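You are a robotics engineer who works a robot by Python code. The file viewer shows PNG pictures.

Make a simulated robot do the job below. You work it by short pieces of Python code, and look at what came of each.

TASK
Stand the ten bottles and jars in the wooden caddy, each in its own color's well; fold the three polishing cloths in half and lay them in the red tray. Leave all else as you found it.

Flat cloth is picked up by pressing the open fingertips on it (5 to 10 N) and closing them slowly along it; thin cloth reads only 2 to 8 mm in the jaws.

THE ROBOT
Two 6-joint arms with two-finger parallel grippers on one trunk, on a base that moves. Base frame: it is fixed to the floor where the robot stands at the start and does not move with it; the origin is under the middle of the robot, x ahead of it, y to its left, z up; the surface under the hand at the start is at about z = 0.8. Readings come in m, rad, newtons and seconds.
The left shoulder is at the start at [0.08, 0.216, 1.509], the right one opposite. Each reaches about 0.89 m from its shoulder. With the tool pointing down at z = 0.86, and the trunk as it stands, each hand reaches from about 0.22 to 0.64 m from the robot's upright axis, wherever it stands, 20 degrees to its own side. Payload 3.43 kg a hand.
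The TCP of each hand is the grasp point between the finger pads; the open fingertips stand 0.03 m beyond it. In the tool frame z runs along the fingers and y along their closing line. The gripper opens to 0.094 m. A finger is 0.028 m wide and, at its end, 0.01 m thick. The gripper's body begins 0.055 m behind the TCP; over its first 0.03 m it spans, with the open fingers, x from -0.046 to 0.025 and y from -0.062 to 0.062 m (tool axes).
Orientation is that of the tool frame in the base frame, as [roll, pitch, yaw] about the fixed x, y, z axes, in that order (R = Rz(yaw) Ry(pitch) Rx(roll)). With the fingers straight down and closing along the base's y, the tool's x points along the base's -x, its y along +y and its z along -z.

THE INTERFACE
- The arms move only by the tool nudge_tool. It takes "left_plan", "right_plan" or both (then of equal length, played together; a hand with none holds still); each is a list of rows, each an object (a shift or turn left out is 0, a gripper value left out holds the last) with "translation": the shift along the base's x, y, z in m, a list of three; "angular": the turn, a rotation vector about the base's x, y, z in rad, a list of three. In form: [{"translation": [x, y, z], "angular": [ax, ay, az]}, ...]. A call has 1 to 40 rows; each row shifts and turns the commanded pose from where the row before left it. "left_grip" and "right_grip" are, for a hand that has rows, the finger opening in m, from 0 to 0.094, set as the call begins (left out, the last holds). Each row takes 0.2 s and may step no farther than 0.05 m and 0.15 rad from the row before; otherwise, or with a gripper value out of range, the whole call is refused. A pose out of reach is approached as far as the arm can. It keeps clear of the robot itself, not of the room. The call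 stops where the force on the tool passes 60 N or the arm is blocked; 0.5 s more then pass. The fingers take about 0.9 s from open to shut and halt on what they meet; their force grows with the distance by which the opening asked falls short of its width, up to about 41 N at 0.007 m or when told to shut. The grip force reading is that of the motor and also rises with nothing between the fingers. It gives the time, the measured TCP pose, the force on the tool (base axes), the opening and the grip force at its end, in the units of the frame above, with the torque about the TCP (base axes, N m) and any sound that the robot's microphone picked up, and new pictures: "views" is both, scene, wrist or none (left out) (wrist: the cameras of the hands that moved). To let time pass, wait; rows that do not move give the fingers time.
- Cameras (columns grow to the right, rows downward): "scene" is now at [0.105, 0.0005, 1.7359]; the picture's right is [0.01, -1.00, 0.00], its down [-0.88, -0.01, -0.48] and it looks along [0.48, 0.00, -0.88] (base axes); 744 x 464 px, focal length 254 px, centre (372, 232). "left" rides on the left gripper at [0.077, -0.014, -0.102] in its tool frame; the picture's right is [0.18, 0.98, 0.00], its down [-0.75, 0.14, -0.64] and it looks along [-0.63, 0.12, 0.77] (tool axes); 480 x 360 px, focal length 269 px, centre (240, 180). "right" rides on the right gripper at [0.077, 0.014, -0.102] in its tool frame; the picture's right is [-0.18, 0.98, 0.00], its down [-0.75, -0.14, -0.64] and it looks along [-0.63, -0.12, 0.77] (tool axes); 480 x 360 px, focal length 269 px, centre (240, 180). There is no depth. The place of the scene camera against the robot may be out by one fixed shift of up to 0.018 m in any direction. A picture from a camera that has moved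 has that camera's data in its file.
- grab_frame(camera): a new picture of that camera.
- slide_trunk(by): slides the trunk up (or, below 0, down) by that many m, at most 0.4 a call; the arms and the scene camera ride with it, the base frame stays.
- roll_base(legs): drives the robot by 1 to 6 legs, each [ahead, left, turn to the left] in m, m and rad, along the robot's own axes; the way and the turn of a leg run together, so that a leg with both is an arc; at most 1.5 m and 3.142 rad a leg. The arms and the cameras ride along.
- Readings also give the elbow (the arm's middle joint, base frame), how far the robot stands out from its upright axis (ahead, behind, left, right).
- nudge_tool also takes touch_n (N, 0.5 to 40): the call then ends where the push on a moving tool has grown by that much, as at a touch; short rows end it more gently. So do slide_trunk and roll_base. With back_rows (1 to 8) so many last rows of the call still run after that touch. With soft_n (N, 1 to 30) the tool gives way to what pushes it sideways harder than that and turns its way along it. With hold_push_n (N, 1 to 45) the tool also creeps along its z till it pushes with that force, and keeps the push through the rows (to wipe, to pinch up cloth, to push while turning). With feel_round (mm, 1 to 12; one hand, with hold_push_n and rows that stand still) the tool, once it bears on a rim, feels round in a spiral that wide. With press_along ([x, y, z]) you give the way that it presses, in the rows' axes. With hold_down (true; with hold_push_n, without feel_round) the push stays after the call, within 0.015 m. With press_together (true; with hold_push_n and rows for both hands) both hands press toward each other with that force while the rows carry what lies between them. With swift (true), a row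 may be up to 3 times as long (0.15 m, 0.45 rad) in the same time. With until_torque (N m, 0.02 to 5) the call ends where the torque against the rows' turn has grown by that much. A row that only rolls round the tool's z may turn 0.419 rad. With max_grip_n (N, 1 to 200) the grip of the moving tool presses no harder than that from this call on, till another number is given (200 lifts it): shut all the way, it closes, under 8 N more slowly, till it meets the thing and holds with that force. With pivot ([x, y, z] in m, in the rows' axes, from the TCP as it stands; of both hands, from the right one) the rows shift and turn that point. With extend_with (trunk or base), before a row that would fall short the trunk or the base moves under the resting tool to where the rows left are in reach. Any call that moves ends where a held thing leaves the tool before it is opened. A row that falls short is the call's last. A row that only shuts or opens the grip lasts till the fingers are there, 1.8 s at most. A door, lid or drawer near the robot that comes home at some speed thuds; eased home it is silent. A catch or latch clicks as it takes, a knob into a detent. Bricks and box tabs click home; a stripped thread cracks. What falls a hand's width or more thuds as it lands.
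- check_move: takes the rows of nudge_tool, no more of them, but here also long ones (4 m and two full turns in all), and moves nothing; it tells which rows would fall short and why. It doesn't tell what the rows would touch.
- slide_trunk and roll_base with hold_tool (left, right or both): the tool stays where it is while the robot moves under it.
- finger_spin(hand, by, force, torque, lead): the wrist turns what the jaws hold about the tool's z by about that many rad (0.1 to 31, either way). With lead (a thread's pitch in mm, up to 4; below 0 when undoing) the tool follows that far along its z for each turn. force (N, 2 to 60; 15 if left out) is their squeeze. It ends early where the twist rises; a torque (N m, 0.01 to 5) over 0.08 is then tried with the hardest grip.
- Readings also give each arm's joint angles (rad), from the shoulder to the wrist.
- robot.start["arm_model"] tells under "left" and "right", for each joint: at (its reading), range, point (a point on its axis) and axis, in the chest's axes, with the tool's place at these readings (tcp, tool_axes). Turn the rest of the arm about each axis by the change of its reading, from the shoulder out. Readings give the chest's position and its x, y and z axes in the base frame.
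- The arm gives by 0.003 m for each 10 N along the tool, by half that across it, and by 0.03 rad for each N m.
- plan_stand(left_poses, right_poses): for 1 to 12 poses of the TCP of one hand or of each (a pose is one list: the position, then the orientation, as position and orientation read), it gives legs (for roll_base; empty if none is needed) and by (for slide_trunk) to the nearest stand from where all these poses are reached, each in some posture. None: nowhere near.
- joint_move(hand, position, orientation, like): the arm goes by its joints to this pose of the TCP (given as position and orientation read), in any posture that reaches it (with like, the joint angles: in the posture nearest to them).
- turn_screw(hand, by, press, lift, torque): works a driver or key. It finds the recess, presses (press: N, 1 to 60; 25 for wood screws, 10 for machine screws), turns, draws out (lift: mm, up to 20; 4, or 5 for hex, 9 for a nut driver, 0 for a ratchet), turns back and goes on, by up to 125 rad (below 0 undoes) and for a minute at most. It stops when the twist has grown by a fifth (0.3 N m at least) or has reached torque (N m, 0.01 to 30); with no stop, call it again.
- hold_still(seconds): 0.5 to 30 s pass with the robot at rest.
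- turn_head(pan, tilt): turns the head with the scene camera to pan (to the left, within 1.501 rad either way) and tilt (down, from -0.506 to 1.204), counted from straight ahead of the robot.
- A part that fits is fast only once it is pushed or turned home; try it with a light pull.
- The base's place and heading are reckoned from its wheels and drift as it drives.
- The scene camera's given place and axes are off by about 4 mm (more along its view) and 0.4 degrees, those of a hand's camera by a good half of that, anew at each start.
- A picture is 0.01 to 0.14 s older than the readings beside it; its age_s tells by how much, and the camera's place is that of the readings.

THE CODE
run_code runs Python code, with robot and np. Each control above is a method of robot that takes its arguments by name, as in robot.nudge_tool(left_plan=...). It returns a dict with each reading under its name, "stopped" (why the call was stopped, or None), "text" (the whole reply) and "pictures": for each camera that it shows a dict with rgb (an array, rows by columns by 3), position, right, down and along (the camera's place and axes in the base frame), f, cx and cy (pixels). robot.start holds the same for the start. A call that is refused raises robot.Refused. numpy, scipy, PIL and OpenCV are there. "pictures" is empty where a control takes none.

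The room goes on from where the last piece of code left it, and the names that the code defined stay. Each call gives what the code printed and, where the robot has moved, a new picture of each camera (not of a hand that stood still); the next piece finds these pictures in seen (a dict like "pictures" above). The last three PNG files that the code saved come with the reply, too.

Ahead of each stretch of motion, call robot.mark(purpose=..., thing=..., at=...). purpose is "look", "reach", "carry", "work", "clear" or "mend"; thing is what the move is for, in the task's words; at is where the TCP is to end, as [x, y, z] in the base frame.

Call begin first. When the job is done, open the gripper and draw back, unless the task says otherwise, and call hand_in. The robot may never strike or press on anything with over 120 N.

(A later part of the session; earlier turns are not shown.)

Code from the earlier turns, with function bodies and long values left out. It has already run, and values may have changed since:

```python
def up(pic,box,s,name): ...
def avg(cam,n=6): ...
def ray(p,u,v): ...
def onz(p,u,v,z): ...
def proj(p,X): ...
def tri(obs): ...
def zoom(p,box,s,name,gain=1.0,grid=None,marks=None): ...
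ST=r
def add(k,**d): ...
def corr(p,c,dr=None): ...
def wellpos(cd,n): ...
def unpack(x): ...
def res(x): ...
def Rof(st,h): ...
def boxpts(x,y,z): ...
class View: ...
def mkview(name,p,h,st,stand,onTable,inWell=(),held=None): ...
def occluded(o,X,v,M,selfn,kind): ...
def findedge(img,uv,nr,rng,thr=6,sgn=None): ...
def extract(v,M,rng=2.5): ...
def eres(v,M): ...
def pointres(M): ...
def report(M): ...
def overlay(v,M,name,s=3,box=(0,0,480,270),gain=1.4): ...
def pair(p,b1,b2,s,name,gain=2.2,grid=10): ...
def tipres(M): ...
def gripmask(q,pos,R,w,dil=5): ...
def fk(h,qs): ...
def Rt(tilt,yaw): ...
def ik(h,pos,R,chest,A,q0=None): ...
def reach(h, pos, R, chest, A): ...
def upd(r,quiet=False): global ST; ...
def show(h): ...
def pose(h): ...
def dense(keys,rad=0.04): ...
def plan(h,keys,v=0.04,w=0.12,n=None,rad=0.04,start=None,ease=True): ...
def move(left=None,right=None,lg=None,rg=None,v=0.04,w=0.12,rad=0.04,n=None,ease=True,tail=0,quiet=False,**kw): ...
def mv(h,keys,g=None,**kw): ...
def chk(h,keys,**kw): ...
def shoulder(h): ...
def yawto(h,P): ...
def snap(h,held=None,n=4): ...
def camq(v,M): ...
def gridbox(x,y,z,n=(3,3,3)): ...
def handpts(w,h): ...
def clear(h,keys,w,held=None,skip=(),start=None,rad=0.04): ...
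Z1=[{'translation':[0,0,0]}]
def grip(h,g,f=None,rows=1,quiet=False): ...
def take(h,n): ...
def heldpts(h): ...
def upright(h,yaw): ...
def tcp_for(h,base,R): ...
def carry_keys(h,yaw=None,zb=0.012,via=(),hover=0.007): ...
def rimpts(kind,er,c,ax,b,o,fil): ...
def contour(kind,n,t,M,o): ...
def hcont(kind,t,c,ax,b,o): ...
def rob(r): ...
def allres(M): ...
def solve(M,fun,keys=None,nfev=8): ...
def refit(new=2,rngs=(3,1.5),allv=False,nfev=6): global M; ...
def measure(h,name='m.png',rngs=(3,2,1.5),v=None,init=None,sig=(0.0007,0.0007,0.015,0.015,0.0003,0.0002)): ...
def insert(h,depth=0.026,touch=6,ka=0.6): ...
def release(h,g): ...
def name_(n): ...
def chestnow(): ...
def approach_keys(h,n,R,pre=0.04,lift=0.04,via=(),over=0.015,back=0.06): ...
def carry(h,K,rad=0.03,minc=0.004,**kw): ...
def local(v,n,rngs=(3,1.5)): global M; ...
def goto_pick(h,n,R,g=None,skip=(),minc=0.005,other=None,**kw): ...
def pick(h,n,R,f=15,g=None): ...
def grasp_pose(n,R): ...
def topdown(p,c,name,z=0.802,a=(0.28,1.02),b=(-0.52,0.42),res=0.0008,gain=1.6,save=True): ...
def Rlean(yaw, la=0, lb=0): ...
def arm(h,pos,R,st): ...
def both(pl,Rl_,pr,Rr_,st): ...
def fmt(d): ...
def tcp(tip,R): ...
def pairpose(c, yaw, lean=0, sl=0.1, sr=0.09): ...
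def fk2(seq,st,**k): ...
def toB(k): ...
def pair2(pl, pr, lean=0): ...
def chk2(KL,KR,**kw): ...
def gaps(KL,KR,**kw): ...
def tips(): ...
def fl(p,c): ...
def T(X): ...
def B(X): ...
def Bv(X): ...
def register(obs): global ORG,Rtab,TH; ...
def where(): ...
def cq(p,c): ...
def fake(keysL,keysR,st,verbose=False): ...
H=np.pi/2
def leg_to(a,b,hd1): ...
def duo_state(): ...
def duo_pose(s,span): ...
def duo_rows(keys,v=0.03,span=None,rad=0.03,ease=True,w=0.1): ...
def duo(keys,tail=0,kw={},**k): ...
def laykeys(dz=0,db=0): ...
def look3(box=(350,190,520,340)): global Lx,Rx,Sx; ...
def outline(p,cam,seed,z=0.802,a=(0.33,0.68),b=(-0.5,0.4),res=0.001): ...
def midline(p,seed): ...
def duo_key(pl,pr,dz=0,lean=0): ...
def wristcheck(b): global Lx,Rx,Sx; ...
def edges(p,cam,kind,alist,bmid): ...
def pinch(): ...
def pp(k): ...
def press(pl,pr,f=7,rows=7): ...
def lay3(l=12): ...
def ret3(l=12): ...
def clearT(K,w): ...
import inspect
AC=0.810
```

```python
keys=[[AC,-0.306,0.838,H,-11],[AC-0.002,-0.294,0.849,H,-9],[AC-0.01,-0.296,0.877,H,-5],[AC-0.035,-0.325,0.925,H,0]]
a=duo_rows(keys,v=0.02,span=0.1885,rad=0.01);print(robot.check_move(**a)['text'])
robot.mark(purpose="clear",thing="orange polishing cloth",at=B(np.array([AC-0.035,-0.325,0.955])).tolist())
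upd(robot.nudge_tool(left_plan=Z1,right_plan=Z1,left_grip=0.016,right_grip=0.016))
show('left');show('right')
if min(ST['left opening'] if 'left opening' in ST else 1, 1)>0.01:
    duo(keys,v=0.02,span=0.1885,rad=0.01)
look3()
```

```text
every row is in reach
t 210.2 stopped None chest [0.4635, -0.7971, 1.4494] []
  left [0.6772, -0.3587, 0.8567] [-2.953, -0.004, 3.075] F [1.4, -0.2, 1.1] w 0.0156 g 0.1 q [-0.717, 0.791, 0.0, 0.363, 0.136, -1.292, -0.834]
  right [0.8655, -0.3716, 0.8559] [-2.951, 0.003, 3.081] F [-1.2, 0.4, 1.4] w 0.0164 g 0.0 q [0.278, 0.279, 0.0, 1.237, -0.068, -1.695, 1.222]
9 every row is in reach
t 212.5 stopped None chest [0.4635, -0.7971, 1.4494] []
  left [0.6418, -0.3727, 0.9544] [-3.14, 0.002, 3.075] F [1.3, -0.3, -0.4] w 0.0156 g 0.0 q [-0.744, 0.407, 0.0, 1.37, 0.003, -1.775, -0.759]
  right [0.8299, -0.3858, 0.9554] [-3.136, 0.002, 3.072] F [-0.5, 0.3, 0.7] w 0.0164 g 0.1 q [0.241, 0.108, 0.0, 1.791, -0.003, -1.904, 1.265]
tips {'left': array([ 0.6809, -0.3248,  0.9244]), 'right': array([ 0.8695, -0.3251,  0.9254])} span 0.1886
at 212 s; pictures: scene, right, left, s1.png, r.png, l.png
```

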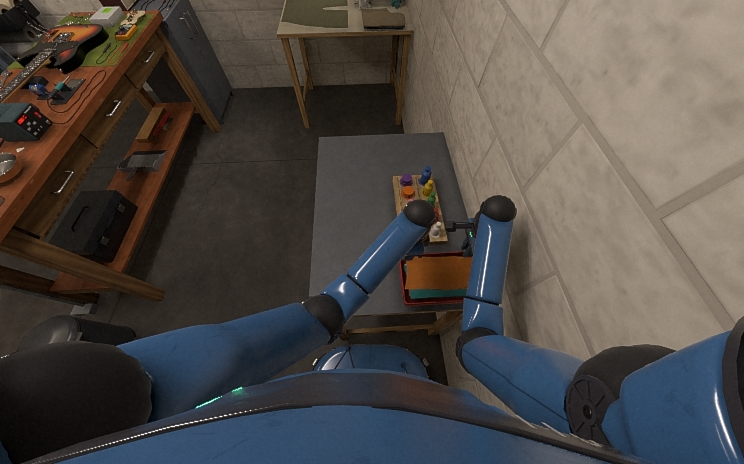

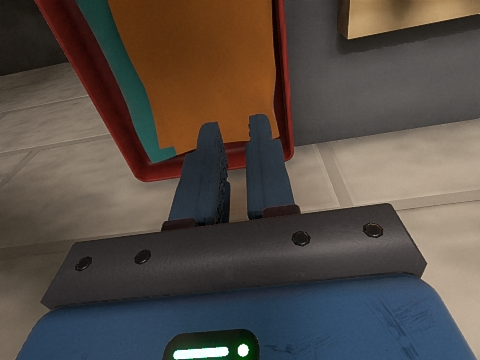

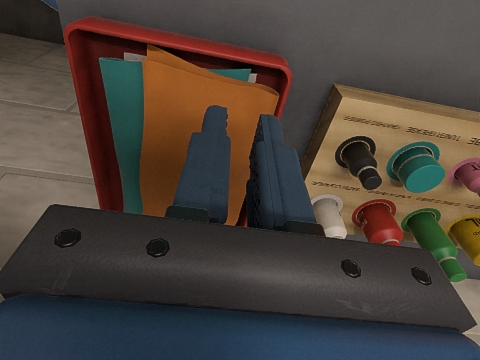

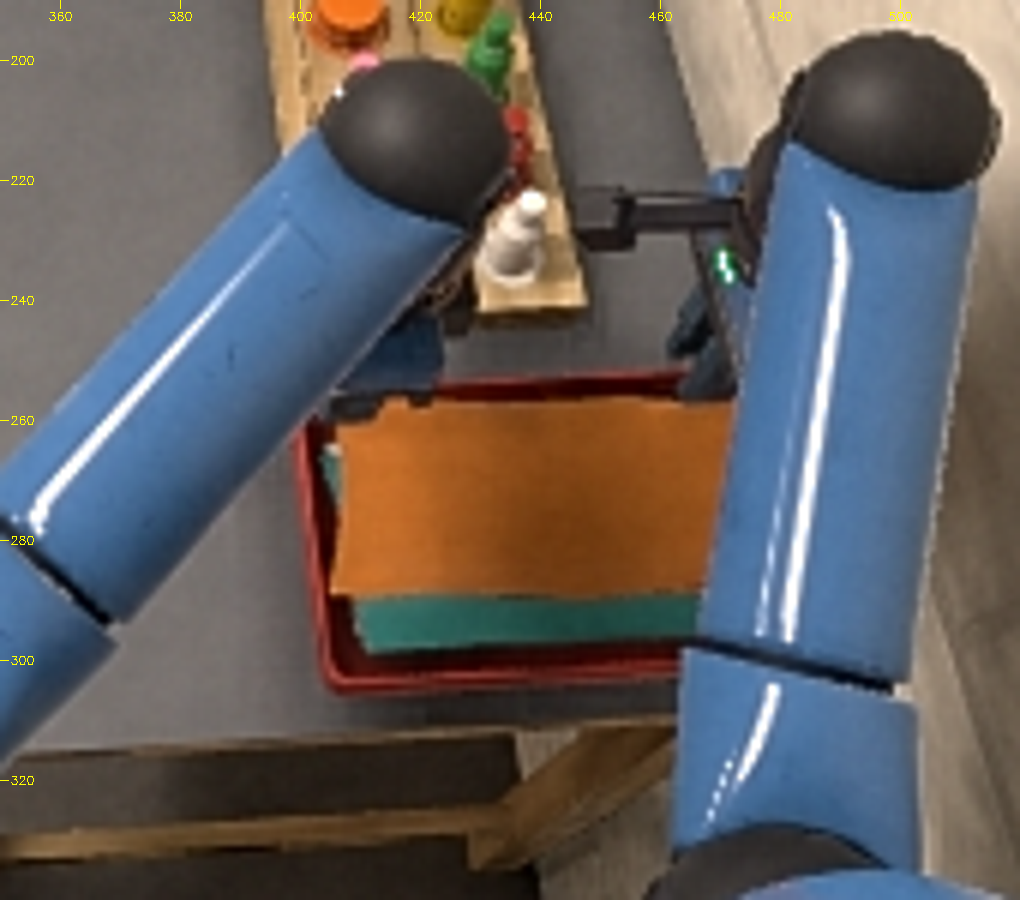

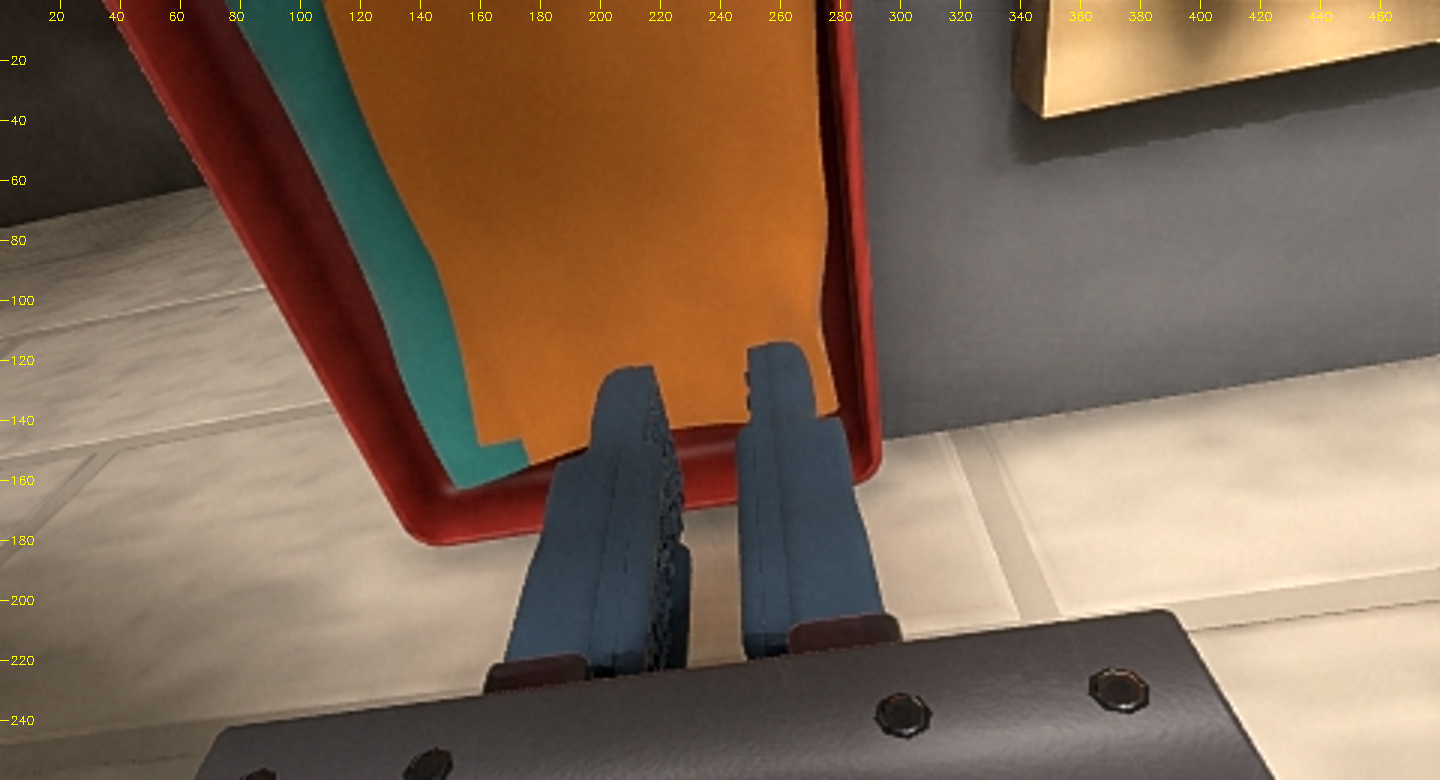

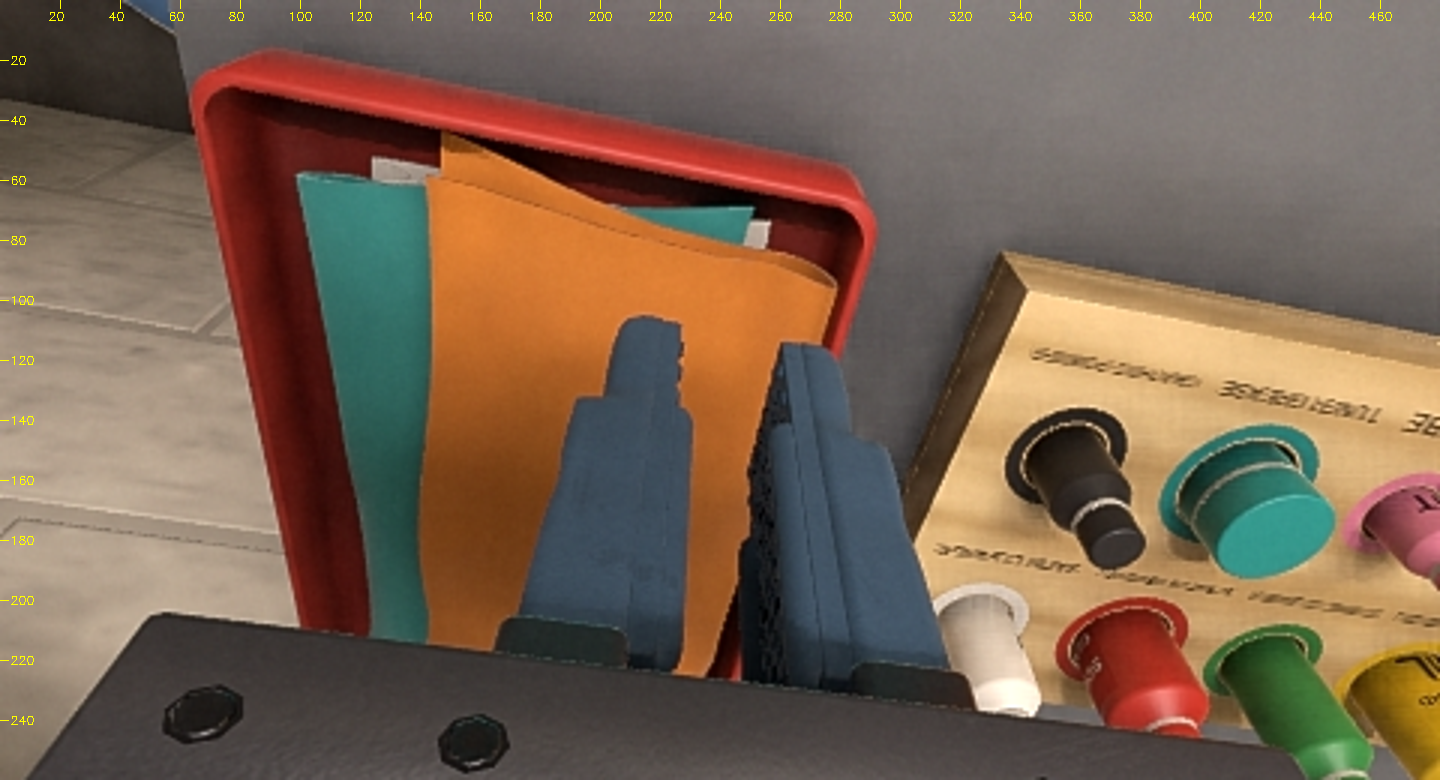

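```python
keys=[[0.66,-0.35,0.955,H,4],[0.47,-0.38,0.97,H,8]]
a=duo_rows(keys,v=0.045,span=0.1885);t=robot.check_move(**a)['text'];print(t)
if t.startswith('every'):
    robot.mark(purpose="clear",thing="red tray",at=B(np.array([0.564,-0.384,1.0])).tolist())
    duo(keys,v=0.045,span=0.1885,kw=dict(left_grip=0.09,right_grip=0.09))
    Sx=avg('scene',4);zoom(Sx,(370,150,510,320),6,'s1.png',1.5,20)
```

```text
every row is in reach
10 every row is in reach
t 215.0 stopped None chest [0.4634, -0.7972, 1.4494] []
  left [0.3333, -0.4119, 0.9997] [3.004, 0.004, 3.07] F [0.2, -0.7, -2.7] w 0.0899 g 0.1 q [-0.141, -0.208, 0.0, 2.265, -0.026, -1.922, -1.377]
  right [0.521, -0.4243, 0.9999] [3.002, -0.002, 3.07] F [0.0, 0.2, 0.6] w 0.0897 g 0.0 q [-0.653, 0.009, 0.0, 2.047, -0.082, -1.939, 2.129]
tips {'left': array([ 0.3759, -0.3809,  0.97  ]), 'right': array([ 0.5638, -0.3803,  0.9702])} span 0.1879
at 215 s; pictures: scene, right, left, s1.png
```

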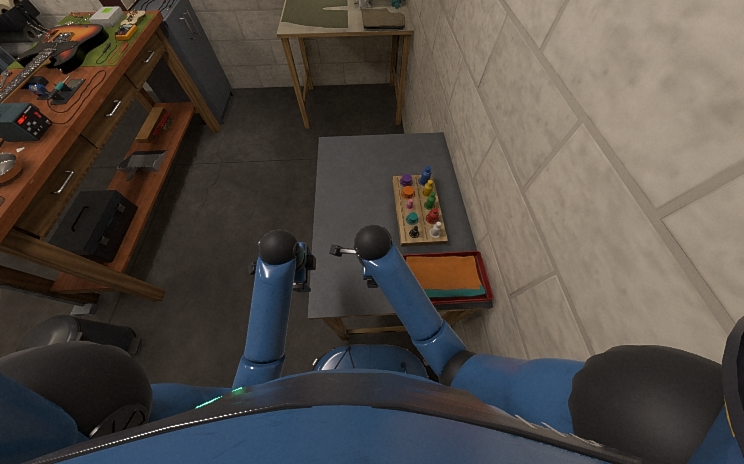

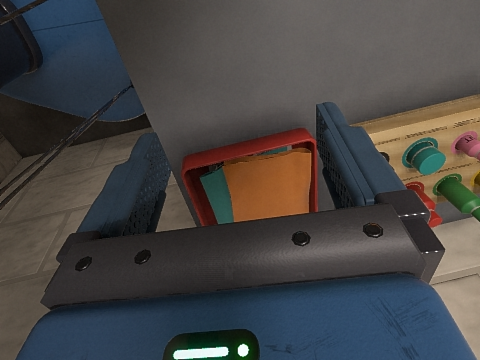

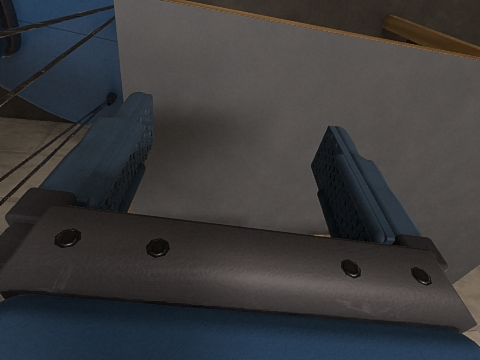

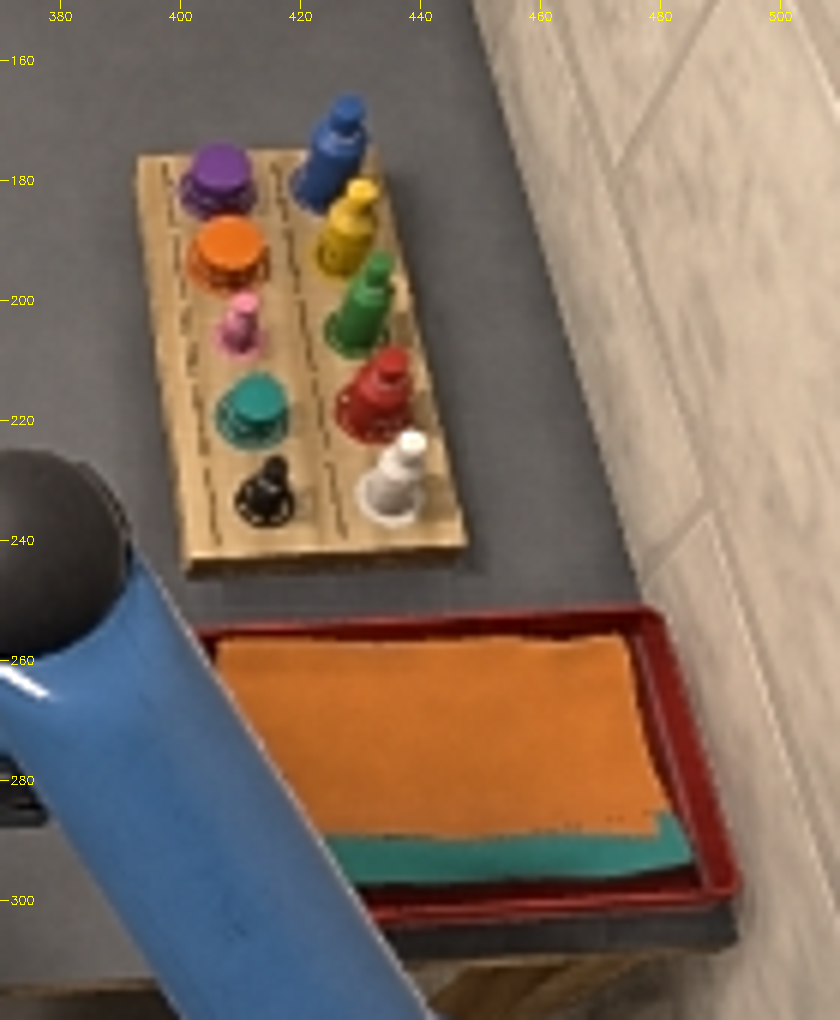

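```python
Rx=avg('right',4);zoom(Rx,(170,115,330,235),8,'r.png',1.7,20)
print(robot.hold_still.__doc__)
```

```text
None
at 215 s; pictures: r.png
```

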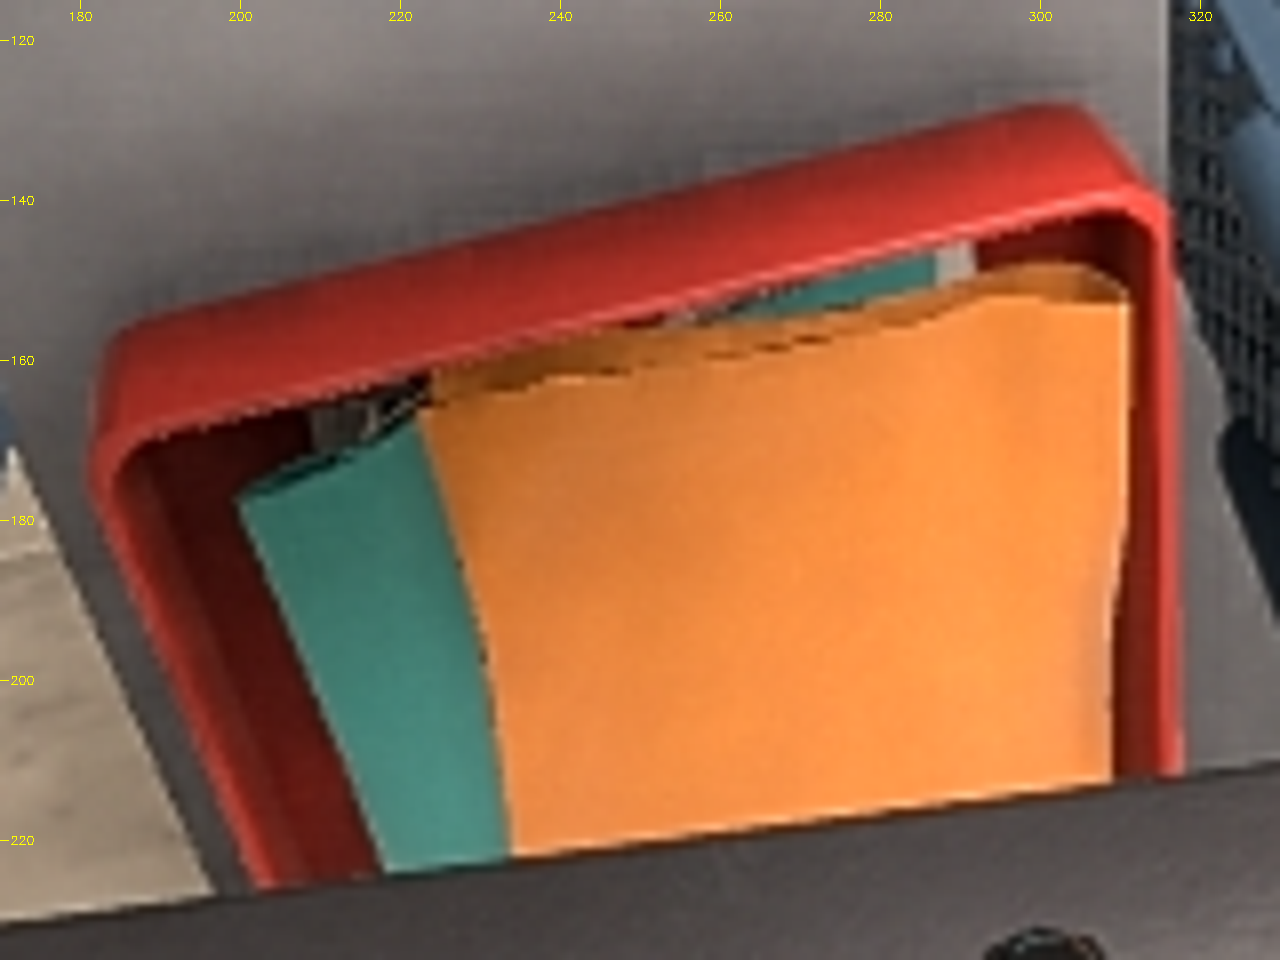

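Request:
hand_in()

```text
Handed in.
```

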